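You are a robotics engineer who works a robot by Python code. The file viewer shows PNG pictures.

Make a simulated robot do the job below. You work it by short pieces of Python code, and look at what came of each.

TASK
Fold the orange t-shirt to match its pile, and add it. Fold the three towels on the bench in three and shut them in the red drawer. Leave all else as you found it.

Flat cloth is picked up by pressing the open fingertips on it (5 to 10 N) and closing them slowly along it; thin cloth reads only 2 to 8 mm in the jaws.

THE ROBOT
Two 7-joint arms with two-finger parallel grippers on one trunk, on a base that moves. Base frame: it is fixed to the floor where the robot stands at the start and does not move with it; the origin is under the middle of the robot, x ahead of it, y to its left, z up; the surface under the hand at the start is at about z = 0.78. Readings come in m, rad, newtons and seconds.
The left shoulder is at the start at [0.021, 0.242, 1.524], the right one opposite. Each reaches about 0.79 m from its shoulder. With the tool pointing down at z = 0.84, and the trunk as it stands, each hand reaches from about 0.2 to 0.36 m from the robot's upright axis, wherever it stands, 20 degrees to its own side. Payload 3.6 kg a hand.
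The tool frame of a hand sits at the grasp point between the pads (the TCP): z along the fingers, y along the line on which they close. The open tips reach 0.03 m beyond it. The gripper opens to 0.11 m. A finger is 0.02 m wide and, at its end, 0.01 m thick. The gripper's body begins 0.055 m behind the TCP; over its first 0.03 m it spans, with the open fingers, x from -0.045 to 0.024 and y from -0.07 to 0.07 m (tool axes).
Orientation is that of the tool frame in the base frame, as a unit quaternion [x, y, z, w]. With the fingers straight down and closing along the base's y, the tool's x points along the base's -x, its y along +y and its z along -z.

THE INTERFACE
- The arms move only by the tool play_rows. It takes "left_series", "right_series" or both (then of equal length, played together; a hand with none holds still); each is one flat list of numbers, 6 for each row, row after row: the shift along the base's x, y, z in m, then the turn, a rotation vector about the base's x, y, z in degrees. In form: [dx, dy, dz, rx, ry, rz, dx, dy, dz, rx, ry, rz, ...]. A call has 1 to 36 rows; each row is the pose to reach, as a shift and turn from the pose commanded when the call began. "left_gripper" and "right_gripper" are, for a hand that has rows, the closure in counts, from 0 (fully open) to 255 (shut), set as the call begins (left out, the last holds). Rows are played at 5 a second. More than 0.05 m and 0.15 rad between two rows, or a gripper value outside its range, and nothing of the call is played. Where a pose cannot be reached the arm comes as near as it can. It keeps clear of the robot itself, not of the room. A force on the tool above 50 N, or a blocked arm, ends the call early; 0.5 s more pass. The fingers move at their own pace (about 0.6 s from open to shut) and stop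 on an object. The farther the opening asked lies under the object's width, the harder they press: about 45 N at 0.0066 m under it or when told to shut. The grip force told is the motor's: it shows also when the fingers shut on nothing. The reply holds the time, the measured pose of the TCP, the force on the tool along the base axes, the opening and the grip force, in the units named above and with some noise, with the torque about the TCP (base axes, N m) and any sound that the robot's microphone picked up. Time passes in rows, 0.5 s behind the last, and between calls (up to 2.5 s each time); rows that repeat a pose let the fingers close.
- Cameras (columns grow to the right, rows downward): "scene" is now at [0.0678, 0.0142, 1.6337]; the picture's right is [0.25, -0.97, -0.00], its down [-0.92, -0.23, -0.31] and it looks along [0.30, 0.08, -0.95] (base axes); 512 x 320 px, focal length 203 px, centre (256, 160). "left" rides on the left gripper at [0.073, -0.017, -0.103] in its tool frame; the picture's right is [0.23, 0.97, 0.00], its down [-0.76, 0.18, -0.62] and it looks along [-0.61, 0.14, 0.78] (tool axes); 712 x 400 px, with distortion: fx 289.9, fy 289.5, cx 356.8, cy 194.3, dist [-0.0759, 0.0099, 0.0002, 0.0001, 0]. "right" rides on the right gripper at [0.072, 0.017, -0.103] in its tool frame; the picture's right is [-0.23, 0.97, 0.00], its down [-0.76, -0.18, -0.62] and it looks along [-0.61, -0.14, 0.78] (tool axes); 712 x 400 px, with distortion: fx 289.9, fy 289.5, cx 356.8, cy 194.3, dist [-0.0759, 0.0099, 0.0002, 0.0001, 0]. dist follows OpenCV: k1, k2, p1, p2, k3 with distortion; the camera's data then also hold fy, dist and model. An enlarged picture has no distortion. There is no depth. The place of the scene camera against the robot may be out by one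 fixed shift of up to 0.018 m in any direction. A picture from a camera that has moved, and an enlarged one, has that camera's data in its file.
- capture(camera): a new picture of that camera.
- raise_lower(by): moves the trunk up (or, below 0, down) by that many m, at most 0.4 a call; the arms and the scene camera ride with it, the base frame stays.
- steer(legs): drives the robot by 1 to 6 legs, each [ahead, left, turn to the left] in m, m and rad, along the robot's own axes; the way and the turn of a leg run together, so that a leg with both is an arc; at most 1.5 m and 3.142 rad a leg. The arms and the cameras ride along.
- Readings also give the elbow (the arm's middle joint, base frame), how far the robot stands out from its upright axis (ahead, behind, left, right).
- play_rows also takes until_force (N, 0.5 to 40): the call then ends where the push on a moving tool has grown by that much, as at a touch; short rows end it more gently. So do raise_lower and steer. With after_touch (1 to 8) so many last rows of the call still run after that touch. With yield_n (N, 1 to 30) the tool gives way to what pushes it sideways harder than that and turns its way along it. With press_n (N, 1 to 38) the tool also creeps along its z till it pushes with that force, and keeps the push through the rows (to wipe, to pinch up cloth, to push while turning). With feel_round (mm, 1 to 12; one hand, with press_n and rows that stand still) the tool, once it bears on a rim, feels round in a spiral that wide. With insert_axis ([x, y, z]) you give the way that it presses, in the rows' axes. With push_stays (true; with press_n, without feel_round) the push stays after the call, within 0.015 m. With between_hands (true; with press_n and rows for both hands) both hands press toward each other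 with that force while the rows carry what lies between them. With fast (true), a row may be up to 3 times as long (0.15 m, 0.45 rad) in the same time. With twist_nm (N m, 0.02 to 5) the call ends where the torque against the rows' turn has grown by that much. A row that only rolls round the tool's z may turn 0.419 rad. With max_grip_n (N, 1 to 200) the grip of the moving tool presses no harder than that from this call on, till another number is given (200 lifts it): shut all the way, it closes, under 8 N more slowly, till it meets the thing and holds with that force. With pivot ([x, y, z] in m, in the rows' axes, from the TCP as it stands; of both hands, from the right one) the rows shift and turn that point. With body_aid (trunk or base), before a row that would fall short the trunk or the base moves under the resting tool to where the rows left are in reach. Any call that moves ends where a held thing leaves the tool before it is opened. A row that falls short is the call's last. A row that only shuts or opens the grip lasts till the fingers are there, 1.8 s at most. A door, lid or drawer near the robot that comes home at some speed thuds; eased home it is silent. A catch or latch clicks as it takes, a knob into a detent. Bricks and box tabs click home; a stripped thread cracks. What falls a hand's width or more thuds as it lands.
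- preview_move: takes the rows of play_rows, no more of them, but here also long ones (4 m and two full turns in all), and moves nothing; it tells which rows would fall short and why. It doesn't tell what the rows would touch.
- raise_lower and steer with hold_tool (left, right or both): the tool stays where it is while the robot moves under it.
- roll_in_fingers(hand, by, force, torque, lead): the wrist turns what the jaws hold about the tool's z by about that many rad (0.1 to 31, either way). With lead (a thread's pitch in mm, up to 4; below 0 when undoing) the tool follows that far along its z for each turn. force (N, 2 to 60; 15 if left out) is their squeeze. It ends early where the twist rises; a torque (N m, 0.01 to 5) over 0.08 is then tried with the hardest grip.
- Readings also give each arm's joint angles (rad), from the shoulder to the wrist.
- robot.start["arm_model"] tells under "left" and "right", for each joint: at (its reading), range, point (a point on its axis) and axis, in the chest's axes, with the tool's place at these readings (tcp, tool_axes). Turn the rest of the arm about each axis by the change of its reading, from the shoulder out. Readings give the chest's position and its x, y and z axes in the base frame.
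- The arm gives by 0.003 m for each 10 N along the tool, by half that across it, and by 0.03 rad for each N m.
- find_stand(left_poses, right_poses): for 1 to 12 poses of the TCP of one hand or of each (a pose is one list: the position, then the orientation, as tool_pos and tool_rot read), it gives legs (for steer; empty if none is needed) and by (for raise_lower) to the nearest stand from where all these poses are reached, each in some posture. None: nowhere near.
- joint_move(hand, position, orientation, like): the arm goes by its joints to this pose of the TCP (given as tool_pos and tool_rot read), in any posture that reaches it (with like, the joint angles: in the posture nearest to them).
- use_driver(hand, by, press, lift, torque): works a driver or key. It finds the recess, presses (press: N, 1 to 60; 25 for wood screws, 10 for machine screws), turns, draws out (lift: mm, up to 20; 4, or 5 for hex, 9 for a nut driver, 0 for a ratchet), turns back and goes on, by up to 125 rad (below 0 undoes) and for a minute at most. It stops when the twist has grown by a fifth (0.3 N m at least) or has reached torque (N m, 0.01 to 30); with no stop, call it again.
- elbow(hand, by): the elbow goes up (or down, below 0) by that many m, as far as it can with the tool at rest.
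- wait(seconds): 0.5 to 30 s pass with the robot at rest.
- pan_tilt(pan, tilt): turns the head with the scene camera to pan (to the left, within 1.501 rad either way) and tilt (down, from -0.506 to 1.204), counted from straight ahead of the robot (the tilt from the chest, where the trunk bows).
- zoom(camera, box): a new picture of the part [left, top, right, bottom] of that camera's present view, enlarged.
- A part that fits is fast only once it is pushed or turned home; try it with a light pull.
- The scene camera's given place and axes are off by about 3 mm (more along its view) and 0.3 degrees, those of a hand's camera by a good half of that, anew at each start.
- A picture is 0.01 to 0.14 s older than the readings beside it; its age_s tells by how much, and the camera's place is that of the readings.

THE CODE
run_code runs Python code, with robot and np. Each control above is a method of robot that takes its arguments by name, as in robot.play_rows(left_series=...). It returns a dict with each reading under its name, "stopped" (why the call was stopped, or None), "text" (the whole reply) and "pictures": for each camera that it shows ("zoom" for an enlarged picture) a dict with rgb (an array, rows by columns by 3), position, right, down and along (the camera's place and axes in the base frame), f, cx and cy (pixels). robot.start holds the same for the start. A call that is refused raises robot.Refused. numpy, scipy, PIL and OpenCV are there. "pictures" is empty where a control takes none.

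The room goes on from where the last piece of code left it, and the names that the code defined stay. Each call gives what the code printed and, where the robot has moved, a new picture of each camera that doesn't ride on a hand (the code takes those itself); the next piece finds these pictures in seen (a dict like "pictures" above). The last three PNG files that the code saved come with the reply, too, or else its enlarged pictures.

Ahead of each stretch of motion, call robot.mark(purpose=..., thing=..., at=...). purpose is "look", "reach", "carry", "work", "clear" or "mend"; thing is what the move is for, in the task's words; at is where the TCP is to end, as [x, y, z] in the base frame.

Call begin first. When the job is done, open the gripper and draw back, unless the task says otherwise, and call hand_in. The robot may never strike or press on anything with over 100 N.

Request:
begin()

```text
The code runs in /workdir/runs/start0.
time: 0.0
left_tool_pos: [0.2736, 0.0851, 0.8906]
left_tool_rot: [0.001, 1.0, 0.003, 0.0]
left_wrist_force: [0.0, 0.0, 0.0]
left_torque: [0.0, 0.0, 0.0]
left_finger_gap: 0.11
left_gripper_force: 0.0
left_joint angles: [0.003, -0.07, -0.466, 1.164, 0.333, -1.421, 0.899]
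left_elbow: [0.0468, 0.2071, 1.2129]
right_tool_pos: [0.3087, -0.1576, 0.8756]
right_tool_rot: [-0.001, 1.0, -0.001, -0.001]
right_wrist_force: [0.0, 0.0, 0.0]
right_torque: [0.0, 0.0, 0.0]
right_finger_gap: 0.11
right_gripper_force: 0.0
right_joint angles: [0.054, -0.103, -0.134, 1.061, 0.271, -1.333, 0.559]
right_elbow: [0.0659, -0.206, 1.2159]
trunk travel left (down, up): [-0.637, 0.126]
robot x, y, heading: [0.0018, -0.0019, 0.004]
stands out: [0.37, 0.27, 0.3, 0.3]
chest position: [0.0018, 0.0002, 1.5234]
chest axes: [[1.0, 0.0, -0.004], [0.0, 1.0, 0.0], [0.004, 0.0, 1.0]]
head pan, tilt: [0.25, 1.253]
at 0 s; pictures: scene
```

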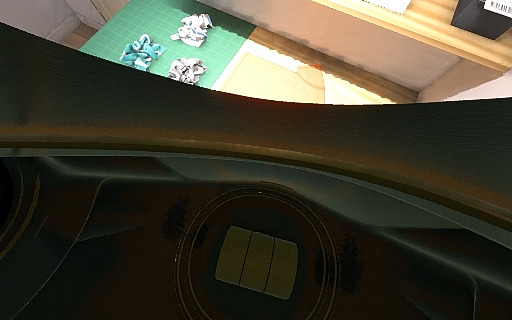

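```python
from PIL import Image
import cv2, json
print({k:(v if k not in ('pictures','text') else '...') for k,v in robot.start.items()})
def save(p,name,s=1):
    im=Image.fromarray(p['rgb'])
    if s!=1: im=im.resize((int(im.width*s),int(im.height*s)),Image.LANCZOS)
    im.save(name)
robot.mark(purpose="look",thing="the bench and room",at=[0.2736,0.0851,0.8906])
r=robot.pan_tilt(pan=0.0,tilt=0.75)
print(r['text'])
p=robot.capture(camera='scene')['pictures']['scene']
save(p,'a.png',2)
save(robot.capture(camera='left')['pictures']['left'],'b.png')
save(robot.capture(camera='right')['pictures']['right'],'c.png')
```

```text
{'stopped': None, 'text': '...', 'time': 0.0, 'left_tool_pos': [0.2736, 0.0851, 0.8906], 'left_tool_rot': [0.001, 1.0, 0.003, 0.0], 'left_wrist_force': [0.0, 0.0, 0.0], 'left_torque': [0.0, 0.0, 0.0], 'left_finger_gap': 0.11, 'left_gripper_force': 0.0, 'left_joint angles': [0.003, -0.07, -0.466, 1.164, 0.333, -1.421, 0.899], 'left_elbow': [0.0468, 0.2071, 1.2129], 'right_tool_pos': [0.3087, -0.1576, 0.8756], 'right_tool_rot': [-0.001, 1.0, -0.001, -0.001], 'right_wrist_force': [0.0, 0.0, 0.0], 'right_torque': [0.0, 0.0, 0.0], 'right_finger_gap': 0.11, 'right_gripper_force': 0.0, 'right_joint angles': [0.054, -0.103, -0.134, 1.061, 0.271, -1.333, 0.559], 'right_elbow': [0.0659, -0.206, 1.2159], 'trunk travel left (down, up)': [-0.637, 0.126], 'robot x, y, heading': [0.0018, -0.0019, 0.004], 'stands out': [0.37, 0.27, 0.3, 0.3], 'chest position': [0.0018, 0.0002, 1.5234], 'chest axes': [[1.0, 0.0, -0.004], [0.0, 1.0, 0.0], [0.004, 0.0, 1.0]], 'head pan, tilt': [0.25, 1.253], 'pictures': '...', 'arm_model': {'left': {'at': [0.00349, -0.06929, -0.46635, 1.16483, 0.33249, -1.42, 0.89884], 'range': [[-1.15192, 2.96706], [-0.40143, 2.56563], [-2.56563, 2.56563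], [0.03491, 2.51327], [-2.86234, 2.86234], [-2.86234, 2.86234], [-3.00197, 3.00197]], 'point': [[0.0197, 0.1737, 0.0003], [0.0197, 0.2417, 0.0002], [0.02, 0.2353, -0.0931], [0.0469, 0.2071, -0.31], [0.1124, 0.1699, -0.3705], [0.2734, 0.0838, -0.4415], [0.2737, 0.0842, -0.4965]], 'axis': [[0.0, -1.0, 0.0], [1.0, 0.0, 0.0037], [-0.0037, 0.0692, 0.9976], [-0.4499, -0.891, 0.0601], [-0.822, 0.4395, 0.3623], [-0.6807, -0.5416, 0.4933], [-0.0044, -0.0071, 1.0]], 'slides': [False, False, False, False, False, False, False], 'tcp': [0.2743, 0.0852, -0.6315], 'tool_axes': [[-1.0, 0.0015, -0.0044], [0.0015, 1.0, 0.0071], [0.0044, 0.0071, -1.0]]}, 'right': {'at': [0.05411, -0.10228, -0.13509, 1.06186, 0.26965, -1.33343, 0.55833], 'range': [[-1.15192, 2.96706], [-0.40143, 2.56563], [-2.56563, 2.56563], [0.03491, 2.51327], [-2.86234, 2.86234], [-2.86234, 2.86234], [-3.00197, 3.00197]], 'point': [[0.0197, -0.1736, 0.0003], [0.0197, -0.2417, 0.0003], [0.0247, -0.2321, -0.0927], [0.0654, -0.2059, -0.3077], [0.1347, -0.1899, -0.3731], [0.309, -0.1572, -0.4563], [0.3091, -0.1573, -0.5113]], 'axis': [[0.0, -1.0, 0.0], [-0.9985, 0.0, -0.0544], [0.0541, 0.102, -0.9933], [0.14, -0.9857, -0.0936], [0.8897, 0.1667, -0.4249], [0.4616, -0.7338, -0.4984], [0.002, -0.0012, -1.0]], 'slides': [False, False, False, False, False, False, False], 'tcp': [0.3093, -0.1574, -0.6463], 'tool_axes': [[-1.0, -0.0025, -0.002], [-0.0025, 1.0, -0.0012], [0.002, -0.0012, -1.0]]}}}
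time: 1.4
left_tool_pos: [0.2736, 0.0851, 0.8906]
left_tool_rot: [0.001, 1.0, 0.003, 0.0]
left_wrist_force: [0.1, 0.2, 0.0]
left_torque: [-0.02, 0.02, 0.0]
left_finger_gap: 0.11
left_gripper_force: 0.0
left_joint angles: [0.003, -0.07, -0.466, 1.164, 0.333, -1.421, 0.899]
left_elbow: [0.0468, 0.2071, 1.2129]
right_tool_pos: [0.3087, -0.1576, 0.8756]
right_tool_rot: [-0.001, 1.0, -0.001, -0.001]
right_wrist_force: [0.1, -0.1, -0.1]
right_torque: [0.01, 0.01, 0.0]
right_finger_gap: 0.11
right_gripper_force: 0.0
right_joint angles: [0.054, -0.103, -0.134, 1.061, 0.271, -1.333, 0.559]
right_elbow: [0.0659, -0.206, 1.2159]
trunk travel left (down, up): [-0.637, 0.126]
robot x, y, heading: [0.0018, -0.0019, 0.004]
stands out: [0.37, 0.27, 0.3, 0.3]
chest position: [0.0018, 0.0002, 1.5234]
chest axes: [[1.0, 0.0, -0.004], [0.0, 1.0, 0.0], [0.004, 0.0, 1.0]]
head pan, tilt: [0.002, 0.75]
at 1 s; pictures: scene, a.png, b.png, c.png
```

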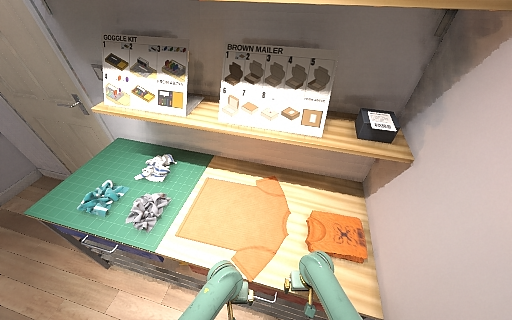

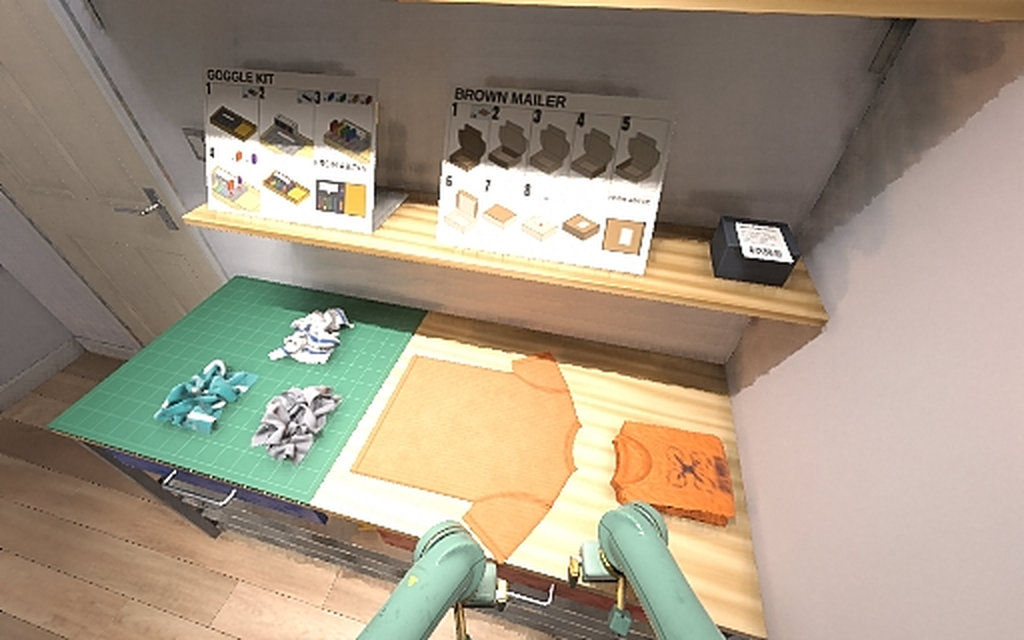

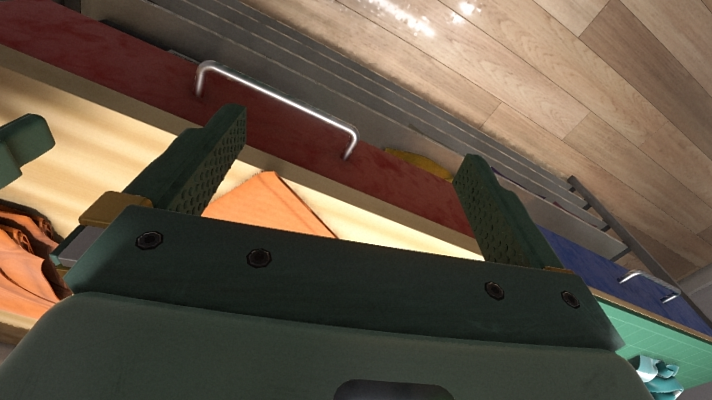

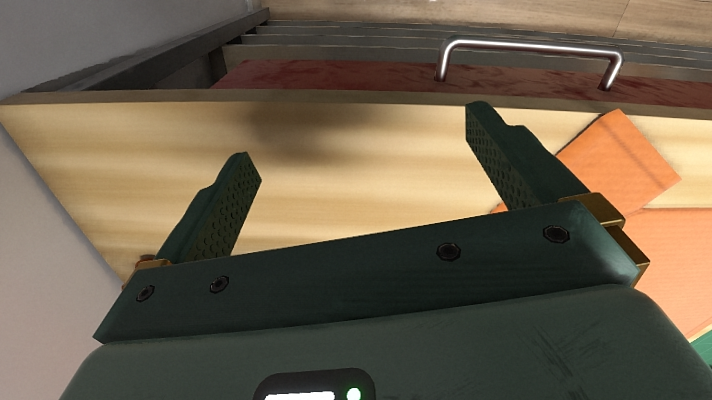

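```python
print({k:v for k,v in p.items() if k!='rgb'})
def zm(box,name,cam='scene'):
    z=robot.zoom(camera=cam,box=box)['pictures']['zoom']
    save(z,name); print(name,z['rgb'].shape,{k:v for k,v in z.items() if k!='rgb'})
    return z
z1=zm([290,195,390,275],'a.png')
z2=zm([165,165,315,290],'b.png')
z3=zm([60,140,200,245],'c.png')
```

```text
{'position': array([1.0810e-01, 1.0000e-04, 1.6731e+00]), 'right': array([ 0.0014, -1.    ,  0.    ]), 'down': array([-0.6818, -0.001 , -0.7315]), 'along': array([ 0.7315,  0.0011, -0.6818]), 'f': 203.3, 'cx': 256.0, 'cy': 160.0, 'age_s': 0.02}
a.png (320, 512, 3) {'position': array([1.0810e-01, 1.0000e-04, 1.6731e+00]), 'right': array([ 0.0014, -1.    ,  0.    ]), 'down': array([-0.6818, -0.001 , -0.7315]), 'along': array([ 0.7315,  0.0011, -0.6818]), 'f': 813.1, 'cx': -80.0, 'cy': -140.0, 'age_s': 0.02}
b.png (320, 512, 3) {'position': array([1.0810e-01, 1.0000e-04, 1.6731e+00]), 'right': array([ 0.0014, -1.    ,  0.    ]), 'down': array([-0.6818, -0.001 , -0.7315]), 'along': array([ 0.7315,  0.0011, -0.6818]), 'f': 520.4, 'cx': 297.0, 'cy': -12.8, 'age_s': 0.02}
c.png (320, 512, 3) {'position': array([1.0810e-01, 1.0000e-04, 1.6731e+00]), 'right': array([ 0.0014, -1.    ,  0.    ]), 'down': array([-0.6818, -0.001 , -0.7315]), 'along': array([ 0.7315,  0.0011, -0.6818]), 'f': 619.5, 'cx': 640.0, 'cy': 61.0, 'age_s': 0.02}
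at 1 s; pictures: a.png, b.png, c.png
```

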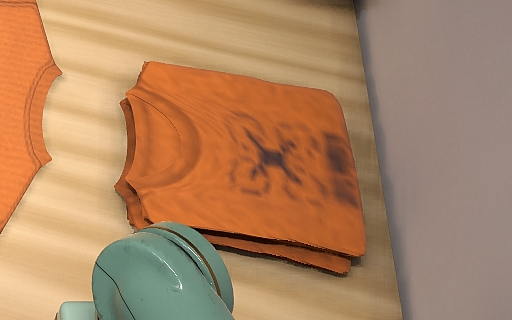

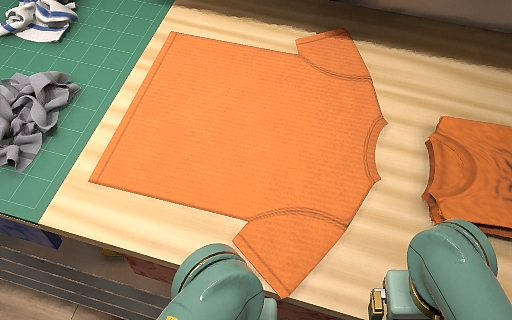

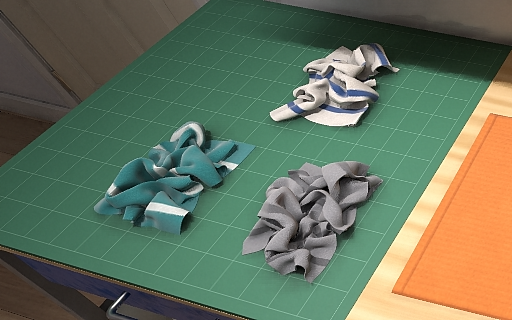

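```python
from scipy.spatial.transform import Rotation as R
def ray(p,u,v):
    if 'dist' in p and p['dist'] is not None and np.any(np.array(p['dist'])!=0):
        K=np.array([[p['f'],0,p['cx']],[0,p.get('fy',p['f']),p['cy']],[0,0,1]])
        x,y=cv2.undistortPoints(np.array([[[u,v]]],float),K,np.array(p['dist'],float))[0,0]
    else:
        x=(u-p['cx'])/p['f'];y=(v-p['cy'])/p['f']
    return np.array(p['along'])+x*np.array(p['right'])+y*np.array(p['down'])
def bp(p,u,v,z=0.78):
    d=ray(p,u,v);o=np.array(p['position']);return o+d*(z-o[2])/d[2]
def proj(p,P):
    P=np.asarray(P,float);d=P-np.array(p['position'])
    zz=d@np.array(p['along']);x=d@np.array(p['right'])/zz;y=d@np.array(p['down'])/zz
    if 'dist' in p and p['dist'] is not None:
        k1,k2,p1,p2,k3=p['dist'];r2=x*x+y*y;f=1+k1*r2+k2*r2*r2+k3*r2**3
        x,y=x*f+2*p1*x*y+p2*(r2+2*x*x),y*f+p1*(r2+2*y*y)+2*p2*x*y
    u=p['cx']+p['f']*x;v=p['cy']+p.get('fy',p['f'])*y
    u=np.where(zz>0,u,-1e4)
    return np.stack([u,v],-1)
print(bp(p,25,214),bp(p,156,251),bp(p,118,138),bp(p,363,183),bp(p,381,318),bp(p,214,155))
pr=robot.capture(camera='right')['pictures']['right']
pl=robot.capture(camera='left')['pictures']['left']
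print([bp(pr,*a) for a in [(0,104),(300,101),(700,121),(120,280),(617,109),(680,176)]])
print([bp(pl,*a) for a in [(272,171),(0,68),(700,348)]])
print(bp(z2,283,298),bp(z2,232,240))
```

```text
[0.66756119 1.15925169 0.78      ] [0.48475181 0.43596121 0.78      ] [1.30009863 1.00785592 0.78      ] [ 0.87334325 -0.61355111  0.78      ] [ 0.25273394 -0.43886388  0.78      ] [1.11444336 0.2795643  0.78      ]
[array([ 0.2403798 , -0.42755659,  0.78      ]), array([ 0.29909861, -0.19696511,  0.78      ]), array([0.37839554, 0.1075544 , 0.78      ]), array([ 0.45713386, -0.49530439,  0.78      ]), array([0.35398126, 0.03232008, 0.78      ]), array([0.43520031, 0.11576816, 0.78      ])]
[array([0.35747661, 0.02833725, 0.78      ]), array([ 0.30645607, -0.1845412 ,  0.78      ]), array([0.60961487, 0.89982031, 0.78      ])]
[0.3669816  0.02197903 0.78      ] [0.45264803 0.10818509 0.78      ]
at 1 s; pictures: none, as the robot has not moved
```

```python
TH=np.radians(-14.8)
EX=np.array([np.cos(TH),np.sin(TH),0]);EY=np.array([-np.sin(TH),np.cos(TH),0]);EZ=np.array([0,0,1.])
RB=np.stack([EX,EY,EZ],1)   # bench -> base
def W(b): return np.asarray(b,float)@RB.T
def B(w): return np.asarray(w,float)@RB
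ZT=0.78
def ortho(pics,x0,x1,y0,y1,ppm=1000,z=None,grid=0.05,name=None):
    z=ZT if z is None else z
    if isinstance(pics,dict): pics=[pics]
    H=int((x1-x0)*ppm);Wd=int((y1-y0)*ppm)
    X,Y=np.meshgrid(x1-(np.arange(H)+.5)/ppm,y1-(np.arange(Wd)+.5)/ppm,indexing='ij')
    P=W(np.stack([X,Y,np.full_like(X,z)],-1))
    out=np.zeros((H,Wd,3),np.uint8)
    for q in pics:
        uv=(proj(q,P)-0.5).astype(np.float32)
        h,w=q['rgb'].shape[:2]
        m=(uv[...,0]>=0)&(uv[...,0]<=w-1)&(uv[...,1]>=0)&(uv[...,1]<=h-1)
        im=cv2.remap(q['rgb'],uv[...,0],uv[...,1],cv2.INTER_CUBIC)
        out[m]=im[m]
    raw=out.copy()
    if grid:
        ov=out.copy()
        for x in np.arange(np.ceil(x0/grid)*grid,x1,grid):
            r_=int((x1-x)*ppm);cv2.line(ov,(0,r_),(Wd,r_),(255,255,255),1)
        for y in np.arange(np.ceil(y0/grid)*grid,y1,grid):
            c=int((y1-y)*ppm);cv2.line(ov,(c,0),(c,H),(255,255,255),1)
        out=cv2.addWeighted(ov,0.25,out,0.75,0)
        for x in np.arange(np.ceil(x0/grid)*grid,x1,grid):
            r_=int((x1-x)*ppm);cv2.putText(out,'%.2f'%x,(2,r_+4),0,0.4,(255,255,0),1,cv2.LINE_AA)
        for y in np.arange(np.ceil(y0/grid)*grid,y1,grid):
            c=int((y1-y)*ppm);cv2.putText(out,'%.2f'%y,(c-15,12),0,0.38,(255,255,0),1,cv2.LINE_AA)
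    if name: Image.fromarray(out).save(name)
    return raw
def tiles(x0,x1,y0,y1,z=None,w=100):
    # enlarged scene pictures that cover a bench region
    z=ZT if z is None else z
    s=robot.capture(camera='scene')['pictures']['scene']
    c=proj(s,W(np.array([[x,y,z] for x in(x0,x1) for y in (y0,y1)])))
    u0,v0=np.maximum(c.min(0),0);u1,v1=np.minimum(c.max(0),[512,320])
    h=w*320/512;out=[s]
    for u in np.arange(u0,u1,w*0.95):
        for v in np.arange(v0,v1,h*0.95):
            uu=min(u,512-w);vv=min(v,320-h)
            out.append(robot.zoom(camera='scene',box=[int(uu),int(vv),int(uu+w),int(vv+h)])['pictures']['zoom'])
    return out
T=tiles(0.3,1.05,-0.42,1.3,w=128)
print(len(T))
ortho(T,0.25,1.1,-0.45,1.35,ppm=800,name='a.png',grid=0.1)
ortho(T,0.3,1.05,-0.42,0.6,ppm=1200,name='b.png');
```

```text
13
at 1 s; pictures: a.png, b.png
```

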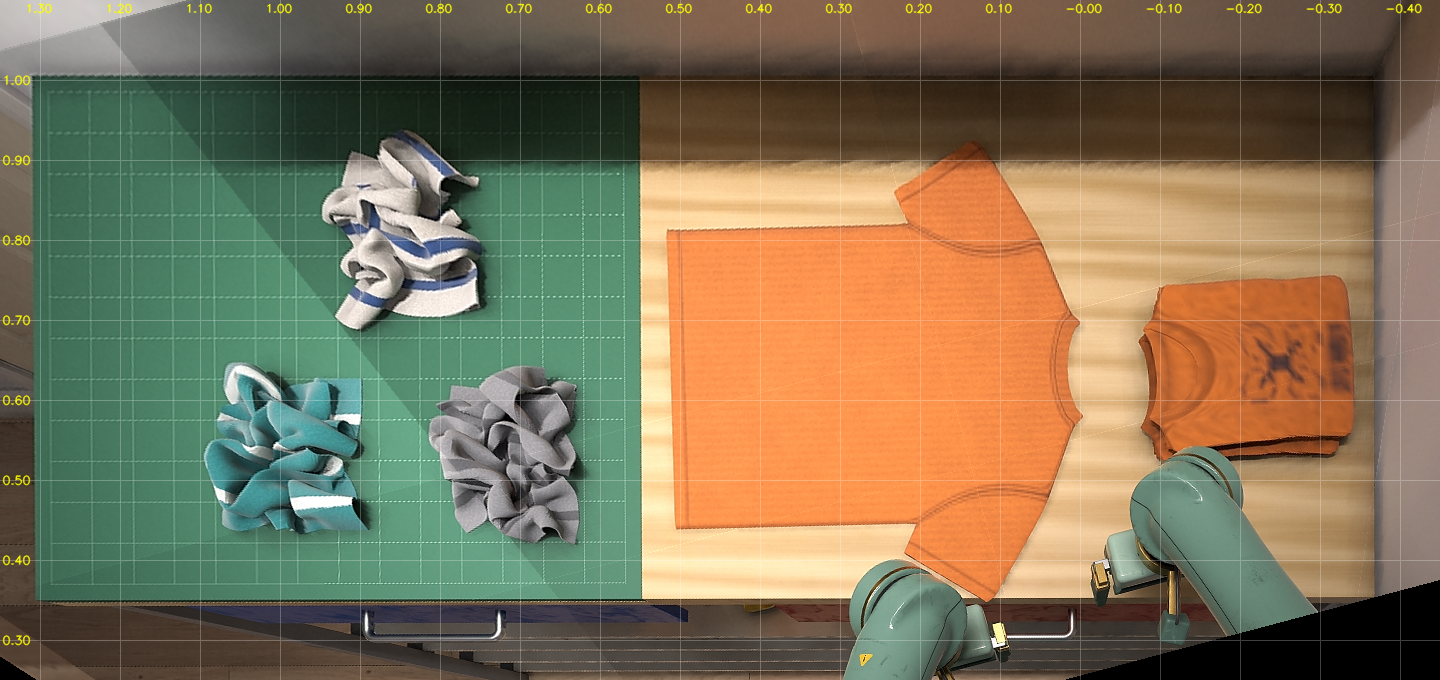

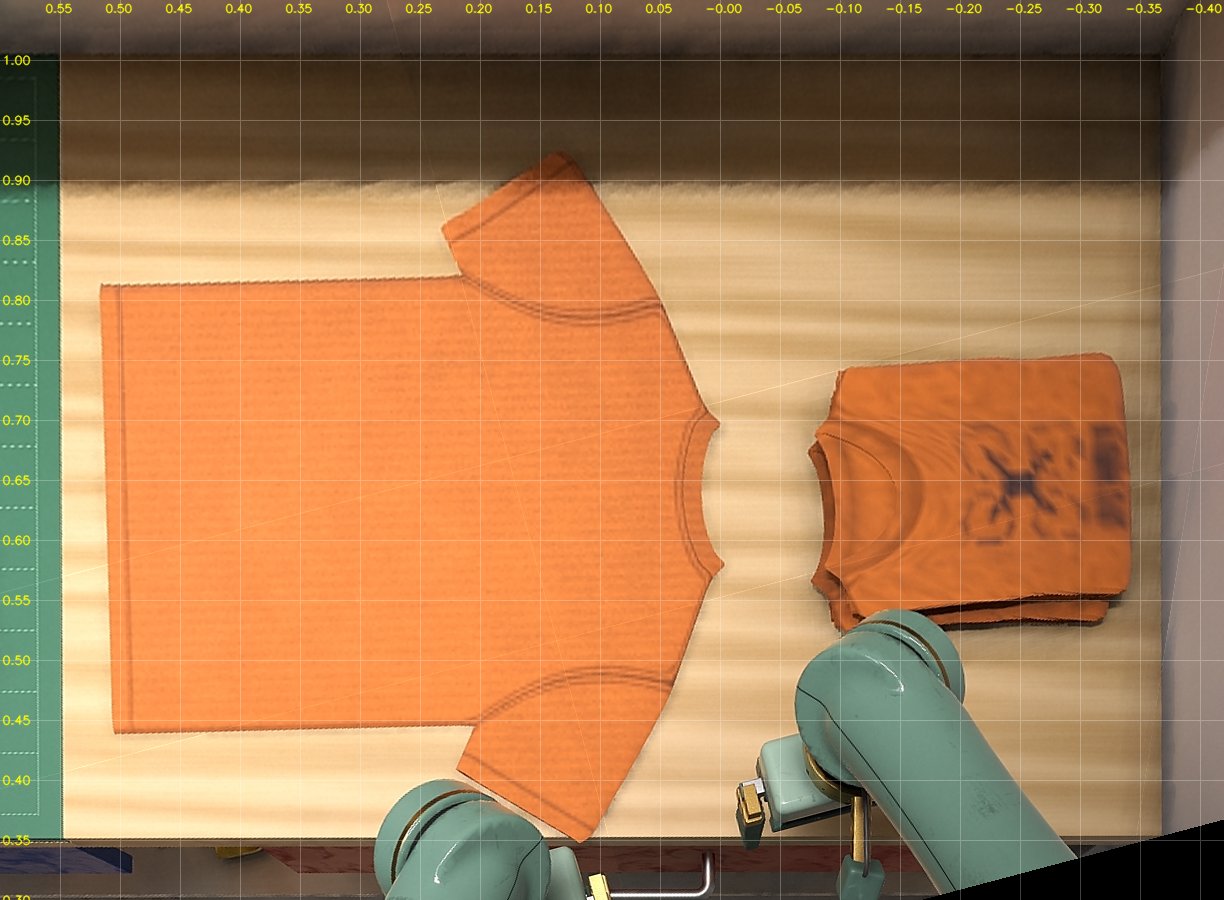

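```python
def hitB(p,u,v,axis,val):
    o=B(p['position']);d=B(ray(p,u,v));return o+d*(val-o[axis])/d[axis]
print('shelf front right',hitB(p,413.5,159,1,-0.365),'front left',hitB(p,92,108,1,1.31))
print('shelf back right',hitB(p,400,128,0,1.005),hitB(p,205,99,0,1.005))
print('upper shelf', hitB(p,511,8,0,0.8),hitB(p,200,0,0,0.8))
def quatB(yaw=0,lean=0,roll=0):
    # fingers down, closing along bench Y at yaw 0; lean>0 points the fingers into the bench
    M=R.from_matrix(RB)*R.from_euler('y',-lean,degrees=True)*R.from_euler('x',roll,degrees=True)*R.from_euler('z',yaw,degrees=True)*R.from_quat([0,1,0,0])
    return M
def pose(b,M): return list(W(b))+list(M.as_quat())
for X in (0.5,0.6,0.7,0.8,0.9):
  for lean in (0,30):
    r=robot.find_stand(left_poses=[pose([X,0.48,0.8],quatB(0,lean))],right_poses=[pose([X,0.1,0.8],quatB(0,lean))])
    print(X,lean,r['text'])
zm([300,200,380,270],'a.png');zm([130,240,330,320],'b.png');zm([330,0,512,200],'c.png');
```

```text
shelf front right [ 0.74209038 -0.365       1.1974594 ] front left [0.95102528 1.31       1.04649635]
shelf back right [ 1.005      -0.3978604   1.15899173] [1.005      0.54526938 1.17762293]
upper shelf [ 0.8        -0.3806185   1.61144989] [0.8        0.38424222 1.60919857]
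0.5 0 legs: []
by: -0.5
0.5 30 legs: []
by: -0.4
0.6 0 legs: [[0.15, 0.15, 0.0]]
by: -0.4
0.6 30 legs: [[0.075, 0.0, 0.0]]
by: -0.4
0.7 0 legs: [[0.15, 0.15, 0.0], [0.0, 0.0, -0.262]]
by: -0.5
0.7 30 legs: [[0.15, 0.15, 0.0]]
by: -0.5
0.8 0 legs: None
by: None
0.8 30 legs: [[0.15, 0.15, 0.0], [0.0, 0.0, -0.262]]
by: -0.5
0.9 0 legs: None
by: None
0.9 30 legs: None
by: None
a.png (320, 512, 3) {'position': array([1.0810e-01, 1.0000e-04, 1.6731e+00]), 'right': array([ 0.0014, -1.    ,  0.    ]), 'down': array([-0.6818, -0.001 , -0.7315]), 'along': array([ 0.7315,  0.0011, -0.6818]), 'f': 929.3, 'cx': -128.0, 'cy': -182.9, 'age_s': 0.02}
b.png (320, 512, 3) {'position': array([1.0810e-01, 1.0000e-04, 1.6731e+00]), 'right': array([ 0.0014, -1.    ,  0.    ]), 'down': array([-0.6818, -0.001 , -0.7315]), 'along': array([ 0.7315,  0.0011, -0.6818]), 'f': 520.4, 'cx': 322.6, 'cy': -89.6, 'age_s': 0.02}
c.png (320, 512, 3) {'position': array([1.0810e-01, 1.0000e-04, 1.6731e+00]), 'right': array([ 0.0014, -1.    ,  0.    ]), 'down': array([-0.6818, -0.001 , -0.7315]), 'along': array([ 0.7315,  0.0011, -0.6818]), 'f': 325.3, 'cx': 102.4, 'cy': 256.0, 'age_s': 0.02}
at 1 s; pictures: scene, a.png, b.png, c.png
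```

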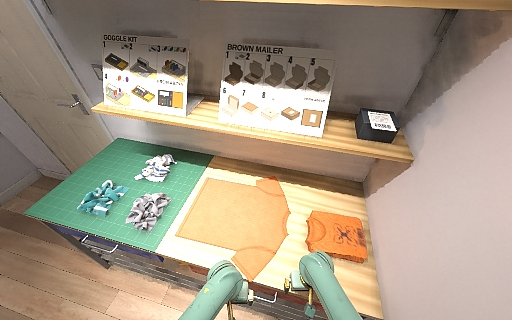

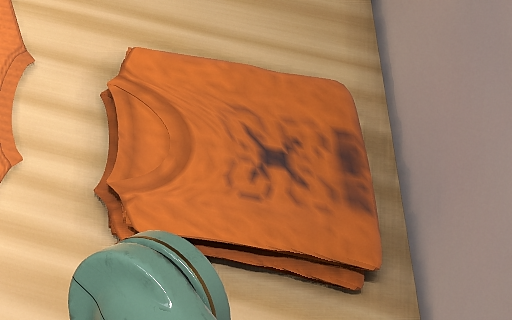

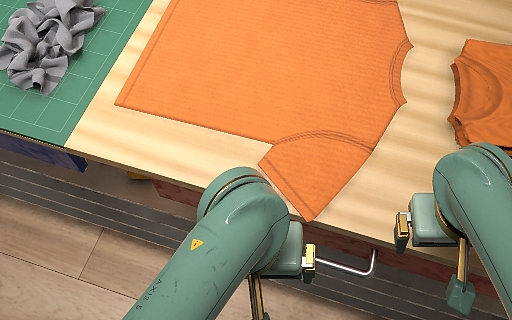

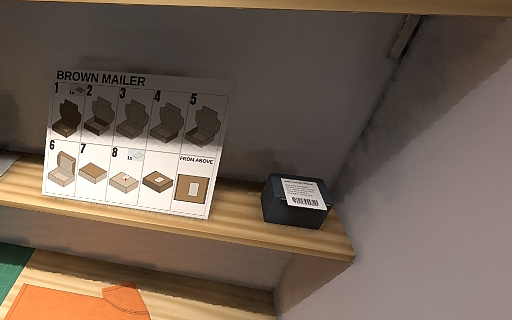

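```python
for lean,yaw in ((0,0),(20,0),(40,0),(40,180),(60,180)):
    out=[]
    for X in np.arange(0.5,0.95,0.04):
        M=R.from_euler('y',-lean,degrees=True)*R.from_euler('z',yaw,degrees=True)*R.from_quat([0,1,0,0])
        r=robot.find_stand(left_poses=[[X,0.24,0.81]+list(M.as_quat())])
        out.append((round(X,2),r['legs'],r['by']))
        if r['legs']!=[]: break
    print(lean,yaw,out)
for q in (pl,pr):
  for z in (0,0.25):
    print(z,[np.round(bp(q,u,0,z),2)[:2] for u in (0,180,356,530,711)])
def tri(obs):
    A=np.zeros((3,3));b=np.zeros(3)
    for q,(u,v) in obs:
        d=ray(q,u,v);d/=np.linalg.norm(d);Pm=np.eye(3)-np.outer(d,d);A+=Pm;b+=Pm@np.array(q['position'])
    X=np.linalg.solve(A,b)
    return B(X),[np.round(proj(q,X)-np.array(uv),1) for q,uv in obs]
print('sleeve tip',tri([(pl,(272,171)),(pr,(617,109)),(z2,(283,298))]))
print('handle foot R',tri([(pl,(198,96)),(pr,(440,81))]))
print('handle foot L',tri([(pl,(346,157)),(pr,(604,89))]))
print('handle corner R',tri([(pl,(205,65)),(pr,(451,43))]))
print('handle corner L',tri([(pl,(355,132)),(pr,(618,55))]))
zm([0,0,712,200],'a.png','left');zm([0,0,400,120],'b.png','right');
```

```text
0 0 [(np.float64(0.5), [], -0.4), (np.float64(0.54), [], -0.4), (np.float64(0.58), [], -0.5), (np.float64(0.62), [], -0.5), (np.float64(0.66), [], -0.6), (np.float64(0.7), [[0.075, 0.0, 0.0]], -0.5)]
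20 0 [(np.float64(0.5), [], -0.3), (np.float64(0.54), [], -0.3), (np.float64(0.58), [], -0.4), (np.float64(0.62), [], -0.4), (np.float64(0.66), [], -0.5), (np.float64(0.7), [[0.075, 0.0, 0.0]], -0.4)]
40 0 [(np.float64(0.5), [], -0.3), (np.float64(0.54), [], -0.3), (np.float64(0.58), [], -0.3), (np.float64(0.62), [], -0.4), (np.float64(0.66), [], -0.4), (np.float64(0.7), [], -0.5), (np.float64(0.74), [], -0.5), (np.float64(0.78), [], -0.6), (np.float64(0.82), [[0.075, 0.0, 0.0]], -0.5)]
40 180 [(np.float64(0.5), [], -0.3), (np.float64(0.54), [], -0.3), (np.float64(0.58), [], -0.3), (np.float64(0.62), [], -0.4), (np.float64(0.66), [], -0.4), (np.float64(0.7), [], -0.5), (np.float64(0.74), [], -0.5), (np.float64(0.78), [], -0.6), (np.float64(0.82), [[0.075, 0.0, 0.0]], -0.5)]
60 180 [(np.float64(0.5), [], -0.3), (np.float64(0.54), [], -0.3), (np.float64(0.58), [], -0.3), (np.float64(0.62), [], -0.4), (np.float64(0.66), [], -0.4), (np.float64(0.7), [], -0.5), (np.float64(0.74), [], -0.5), (np.float64(0.78), [], -0.6), (np.float64(0.82), [], -0.6), (np.float64(0.86), [[0.0, 0.0, -0.262]], -0.6)]
0 [array([ 0.46, -1.  ]), array([ 0.37, -0.43]), array([0.26, 0.09]), array([0.13, 0.59]), array([-0.03,  1.16])]
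0.25 [array([ 0.4 , -0.73]), array([ 0.33, -0.3 ]), array([0.25, 0.08]), array([0.15, 0.46]), array([0.02, 0.89])]
0 [array([-0.  , -1.22]), array([ 0.16, -0.66]), array([ 0.29, -0.16]), array([0.4 , 0.34]), array([0.49, 0.91])]
0.25 [array([ 0.06, -0.94]), array([ 0.18, -0.53]), array([ 0.28, -0.15]), array([0.36, 0.22]), array([0.43, 0.64])]
sleeve tip (array([0.33946048, 0.11750194, 0.78286755]), [array([-2.4,  2.2]), array([-6.1,  8. ]), array([-3.4,  5.8])])
handle foot R (array([0.35361151, 0.01261359, 0.67846297]), [array([-0.1, -1.9]), array([0.6, 2. ])])
handle foot L (array([0.35019272, 0.19556214, 0.67756942]), [array([ 0.1, -1.2]), array([0.3, 1.4])])
handle corner R (array([0.31542238, 0.01469437, 0.68205507]), [array([-0.1, -1.1]), array([0.3, 1.2])])
handle corner L (array([0.31381072, 0.18931896, 0.68021715]), [array([ 0.1, -0.7]), array([0.1, 0.8])])
a.png (398, 712, 3) {'position': array([0.2012, 0.0683, 0.9934]), 'right': array([-0.2247,  0.9744,  0.0061]), 'down': array([0.7627, 0.1719, 0.6235]), 'along': array([ 0.6065,  0.1448, -0.7818]), 'f': 252.1, 'cx': 357.0, 'cy': 207.0, 'age_s': 0.042}
b.png (398, 712, 3) {'position': array([ 0.2361, -0.1406,  0.9798]), 'right': array([ 0.2255,  0.9742, -0.0028]), 'down': array([ 0.7641, -0.175 ,  0.621 ]), 'along': array([ 0.6045, -0.1421, -0.7839]), 'f': 453.1, 'cx': 641.8, 'cy': 372.2, 'age_s': 0.028}
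at 1 s; pictures: scene, a.png, b.png
```

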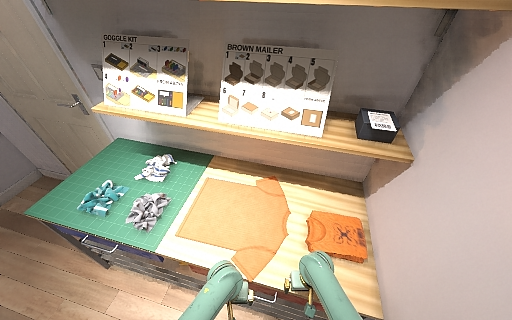

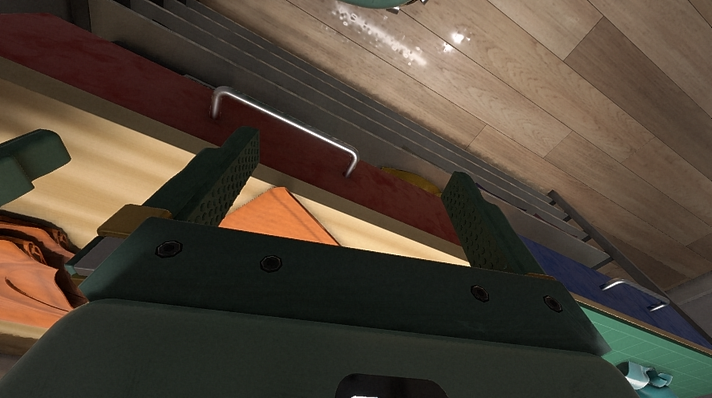

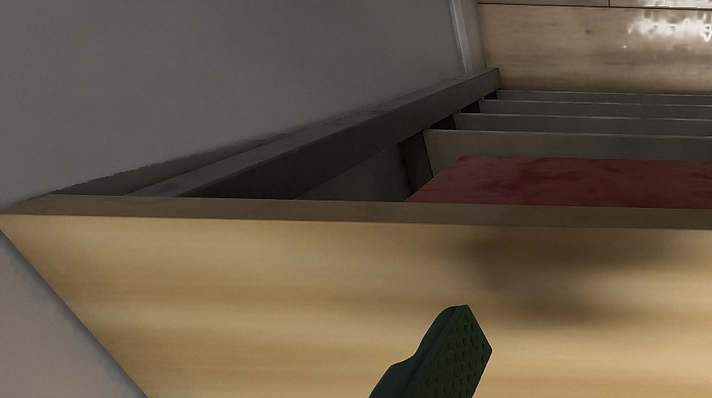

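```python
za=robot.zoom(camera='left',box=[0,0,712,200])['pictures']['zoom']
zb=robot.zoom(camera='right',box=[0,0,400,120])['pictures']['zoom']
print('leg foot',hitB(zb,498,68,2,0),hitB(za,552,191,2,0))
for z in (0.05,0.15,0.25): print(z,'base bit',bp(za,390,9,z),bp(za,425,1,z),bp(za,350,1,z))
for z in (0.1,0.15,0.2,0.25): print(z,'slat',hitB(zb,600,92,2,z),hitB(p,130,272,2,z))
z=zm([300,0,460,60],'a.png','left')
z=zm([50,215,200,310],'b.png')
```

```text
leg foot [ 0.34954386 -0.33497861  0.        ] [0.35322532 1.28071018 0.        ]
0.05 base bit [0.18491126 0.17026372 0.05      ] [0.14462481 0.26373602 0.05      ] [0.19353676 0.05170198 0.05      ]
0.15 base bit [0.18663786 0.15945561 0.15      ] [0.15062176 0.24301988 0.15      ] [0.19434906 0.05346136 0.15      ]
0.25 base bit [0.18836446 0.1486475  0.25      ] [0.1566187  0.22230375 0.25      ] [0.19516136 0.05522075 0.25      ]
0.1 slat [ 0.36898667 -0.1443767   0.1       ] [0.37245194 1.0289337  0.1       ]
0.15 slat [ 0.36303055 -0.14046945  0.15      ] [0.36393487 0.99711044 0.15      ]
0.2 slat [ 0.35707442 -0.13656219  0.2       ] [0.35541781 0.96528719 0.2       ]
0.25 slat [ 0.35111829 -0.13265494  0.25      ] [0.34690074 0.93346393 0.25      ]
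a.png (398, 712, 3) {'position': array([0.2012, 0.0683, 0.9934]), 'right': array([-0.2247,  0.9744,  0.0061]), 'down': array([0.7627, 0.1719, 0.6235]), 'along': array([ 0.6065,  0.1448, -0.7818]), 'f': 1235.8, 'cx': 251.7, 'cy': 924.5, 'age_s': 0.042}
b.png (320, 512, 3) {'position': array([1.0810e-01, 1.0000e-04, 1.6731e+00]), 'right': array([ 0.0014, -1.    ,  0.    ]), 'down': array([-0.6818, -0.001 , -0.7315]), 'along': array([ 0.7315,  0.0011, -0.6818]), 'f': 684.8, 'cx': 697.3, 'cy': -185.3, 'age_s': 0.02}
at 1 s; pictures: a.png, b.png
```

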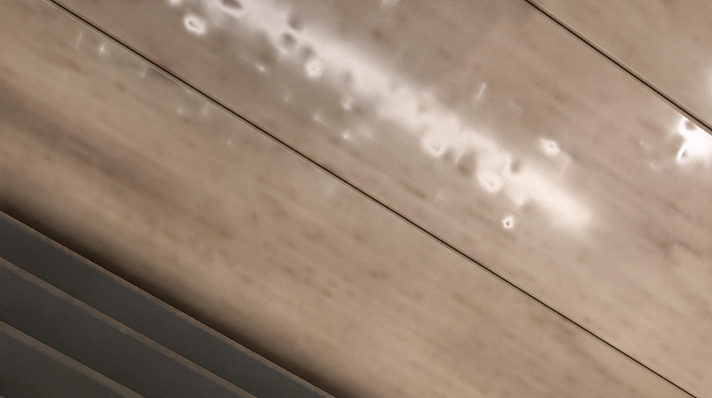

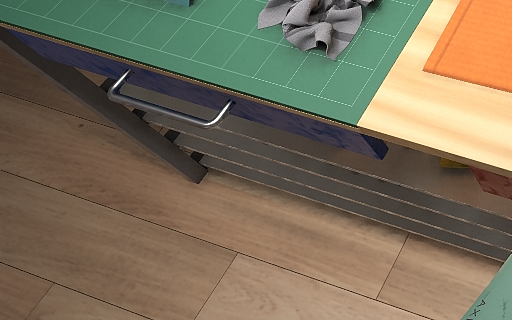

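```python
S={}
def upd(r,show=True):
    global S
    for k,v in r.items():
        if k not in('pictures',): S[k]=v
    if show: status(r)
    return r
def rb():
    x,y,h=S['robot x, y, heading'];b=B([x,y,0]);return np.array([b[0],b[1],h-TH])
def tp(h): return B(S[h+'_tool_pos'])
def tr(h): return R.from_quat(S[h+'_tool_rot'])
def status(r=None):
    if r is not None and r.get('stopped'): print('STOPPED:',r['stopped'])
    if r is not None:
        known=('time','left_','right_','trunk travel','robot x','stands out','chest ','head pan')
        ex=[l for l in r['text'].split('\n') if not l.startswith(known)]
        if ex: print('  NOTE:',' | '.join(ex))
    print('t=%.1f'%S['time'],'robot',np.round(rb(),3),'chest',np.round(B(S['chest position']),3),'bow %.1f'%np.degrees(np.arcsin(-S['chest axes'][0][2])),'out',S['stands out'])
    for h in('left','right'):
        M=RB.T@tr(h).as_matrix()
        print(' ',h[0].upper(),np.round(tp(h),4),'z',np.round(M[:,2],2),'y',np.round(M[:,1],2),'F',np.round(B(S[h+'_wrist_force']),1),'gap',S[h+'_finger_gap'],'g',S[h+'_gripper_force'],'elb',np.round(B(S[h+'_elbow']),2),'q',np.round(S[h+'_joint angles'],2))
def drive(X,Y,hd=0,**k):
    c=rb();d=np.array([X-c[0],Y-c[1]]);th=np.radians(hd)-c[2]
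    Rm=np.array([[np.cos(c[2]),np.sin(c[2])],[-np.sin(c[2]),np.cos(c[2])]]);d=Rm@d
    if abs(th)>1e-4:
        V=np.array([[np.sin(th),-(1-np.cos(th))],[1-np.cos(th),np.sin(th)]])/th;d=np.linalg.solve(V,d)
    return upd(robot.steer(legs=[[float(d[0]),float(d[1]),float(th)]],**k))
upd(robot.start,False)
robot.mark(purpose="reach",thing="orange t-shirt",at=list(W([0.36,0.14,0.876])))
drive(0.08,0.30,0)
T=tiles(0.33,1.0,-0.38,1.15,w=128)
ortho(T,0.3,1.05,-0.42,0.6,ppm=1200,name='a.png');
ortho(T,0.35,1.0,0.55,1.2,ppm=1400,name='b.png');
```

```text
t=5.2 robot [ 0.077  0.301 -0.005] chest [0.081 0.299 1.523] bow 0.2 out [0.37, 0.32, 0.31, 0.3]
  L [0.3534 0.3831 0.8907] z [ 0.    0.01 -1.  ] y [0.01 1.   0.01] F [ 0.2 -0.1 -0.1] gap 0.11 g 0.0 elb [0.14 0.53 1.21] q [ 0.06  0.02 -0.64  1.17  0.45 -1.42  1.02]
  R [0.387  0.1403 0.8754] z [-0. -0. -1.] y [ 0.  1. -0.] F [ 0.1 -0.3  0. ] gap 0.11 g 0.0 elb [0.15 0.07 1.21] q [ 0.08 -0.01 -0.3   1.06  0.39 -1.34  0.67]
at 5 s; pictures: scene, a.png, b.png
```

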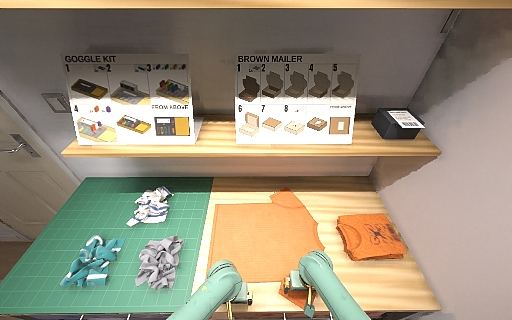

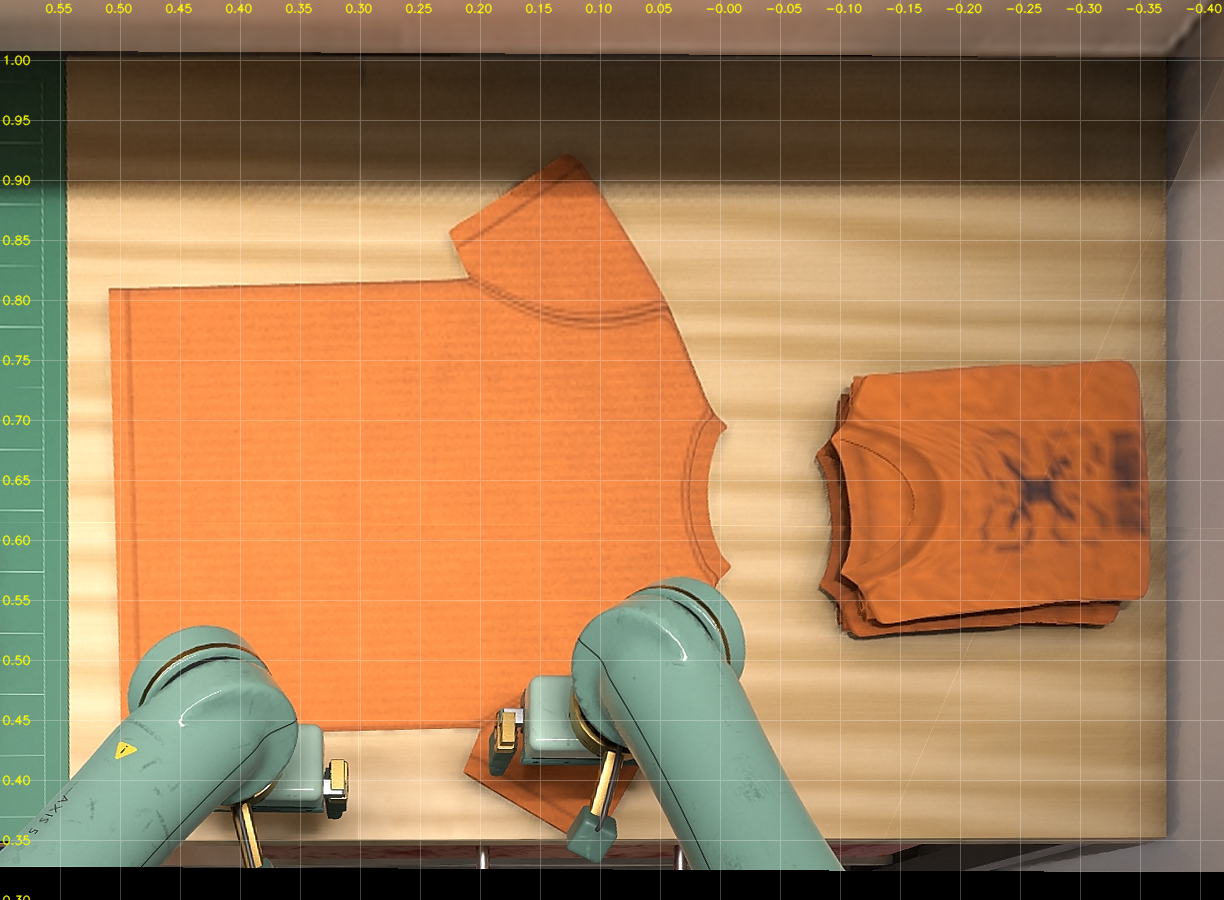

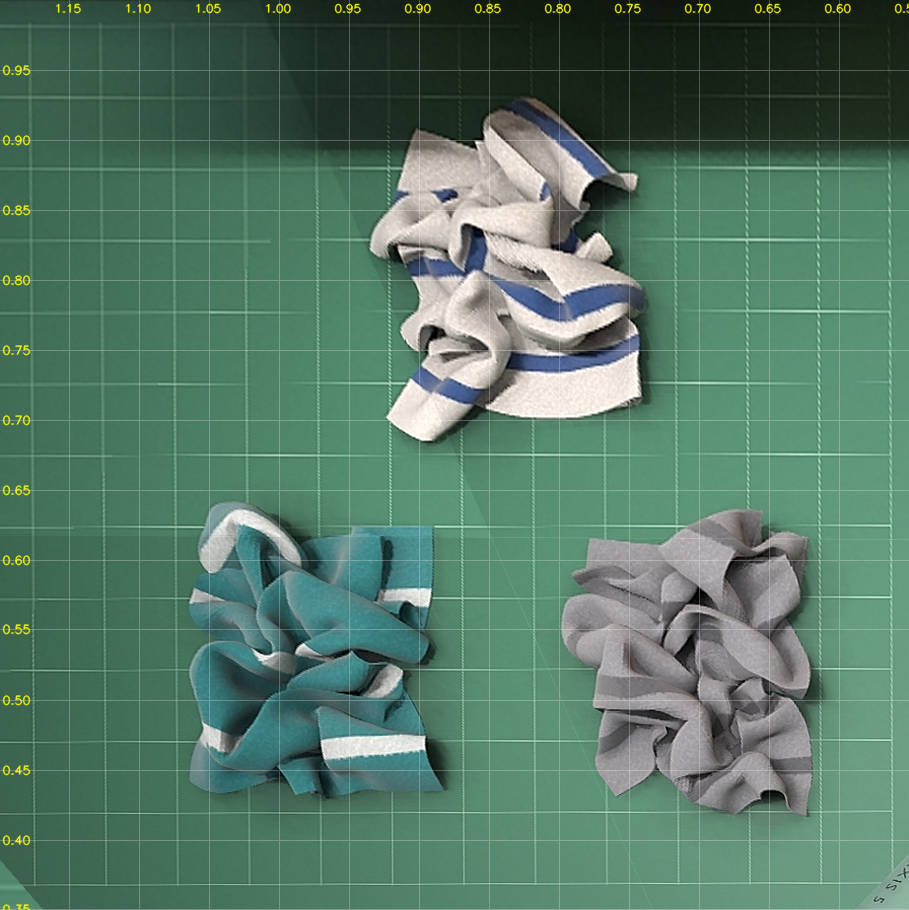

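```python
T0=T
robot.mark(purpose="reach",thing="orange t-shirt",at=S['right_tool_pos'])
upd(robot.raise_lower(by=-0.36,hold_tool='both'))
print(S['trunk travel left (down, up)'])
```

```text
NOTE: right hand out of reach, approached as far as the arm can: row 1
t=7.1 robot [ 0.077  0.301 -0.005] chest [0.086 0.3   1.427] bow 1.0 out [0.37, 0.32, 0.3, 0.3]
  L [0.3539 0.3832 0.8911] z [ 0.    0.01 -1.  ] y [0.   1.   0.01] F [-0.  -0.3  0.7] gap 0.11 g 0.1 elb [0.11 0.53 1.11] q [-0.07  0.   -0.53  1.64  0.56 -1.9   1.14]
  R [0.3879 0.1408 0.8757] z [-0. -0. -1.] y [ 0.  1. -0.] F [0.3 0.2 0.1] gap 0.11 g 0.0 elb [0.11 0.08 1.11] q [-0.06 -0.06 -0.2   1.57  0.49 -1.82  0.77]
[-0.541, 0.223]
at 7 s; pictures: scene
```

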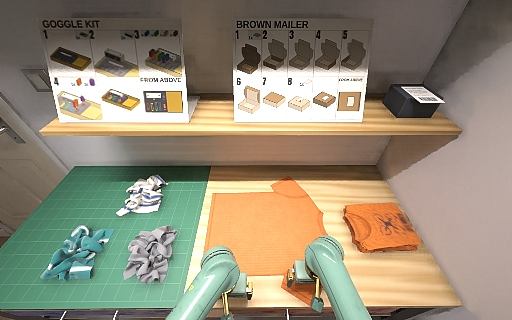

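```python
AM=robot.start['arm_model']
from scipy.optimize import least_squares
def fk(h,q,full=False):
    m=AM[h];Rr=np.eye(3);t=np.zeros(3);pts=[]
    for i in range(7):
        a=np.array(m['axis'][i]);a=a/np.linalg.norm(a);pt=np.array(m['point'][i])
        pts.append(Rr@pt+t)
        Ri=cv2.Rodrigues(a*(q[i]-m['at'][i]))[0]
        t=t+Rr@(pt-Ri@pt);Rr=Rr@Ri
    P=Rr@np.array(m['tcp'])+t;M=Rr@np.array(m['tool_axes']).T
    return (P,M,np.array(pts)) if full else (P,M)
def chestB():
    return B(S['chest position']),RB.T@np.array(S['chest axes']).T
def fkB(h,q,ch=None):
    c,C=ch or chestB();P,M,pts=fk(h,q,True)
    return c+C@P,C@M,c+pts@C.T
for h in('left','right'):
    P,M,pts=fkB(h,S[h+'_joint angles']);print(P,tp(h));print(np.round(pts,3))
def ori(yaw=0,lean=0,side=0):
    # yaw about the fingers' axis; lean>0: fingers point into the bench; side>0: fingers point to the left
    return R.from_matrix(RB)*R.from_euler('y',-lean,degrees=True)*R.from_euler('x',side,degrees=True)*R.from_euler('z',yaw,degrees=True)*R.from_quat([0,1,0,0])
def row(h,b,M):
    return list(W(b)-np.array(S[h+'_tool_pos']))+list(np.degrees((M*tr(h).inv()).as_rotvec()))
for yl,yr in((90,-90),(-90,90)):
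    r=robot.preview_move(left_series=row('left',[0.46,0.49,0.95],ori(yl))+row('left',[0.46,0.49,0.81],ori(yl)),right_series=row('right',[0.38,0.13,0.95],ori(yr))+row('right',[0.38,0.13,0.81],ori(yr)))
    print(r['text']); print({k:v for k,v in r.items() if k not in('text','pictures')})
```

```text
[0.35383296 0.38307622 0.89152286] [0.35394862 0.38322891 0.8911    ]
[[0.107 0.474 1.427]
 [0.107 0.542 1.427]
 [0.099 0.542 1.333]
 [0.106 0.529 1.114]
 [0.185 0.481 1.083]
 [0.353 0.382 1.082]
 [0.354 0.382 1.027]]
[0.38713648 0.14049369 0.87582439] [0.38791292 0.14076067 0.8757    ]
[[0.105 0.126 1.427]
 [0.105 0.058 1.427]
 [0.097 0.064 1.334]
 [0.108 0.084 1.114]
 [0.196 0.103 1.079]
 [0.388 0.141 1.066]
 [0.387 0.141 1.011]]
every row is in reach
{'stopped': None, 'every row is in reach': ''}
every row is in reach
{'stopped': None, 'every row is in reach': ''}
at 7 s; pictures: scene
```

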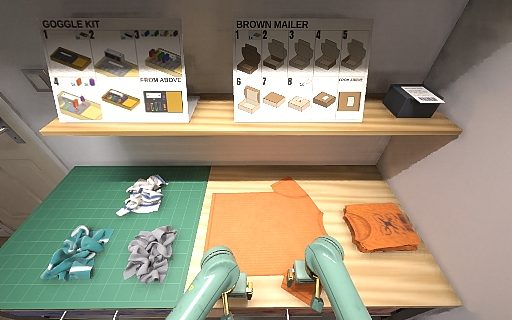

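```python
def cap(c): return robot.capture(camera=c)['pictures'][c]
pl2=cap('left');pr2=cap('right')
T1=tiles(0.33,1.0,-0.38,1.15,w=128)
a=ortho(pr2,0.3,0.6,-0.05,0.55,ppm=1500,name='t1.png');b=ortho(pl2,0.3,0.6,0.1,0.7,ppm=1500,name='t2.png');ortho(T1,0.3,0.6,-0.05,0.7,ppm=1500,name='c.png')
Image.fromarray(np.vstack([np.array(Image.open('t1.png')),np.array(Image.open('t2.png'))])).save('a.png')
Image.fromarray(np.vstack([pr2['rgb'],pl2['rgb']])).save('b.png')
import os;os.remove('t1.png');os.remove('t2.png')
```

```text
at 7 s; pictures: c.png, a.png, b.png
```

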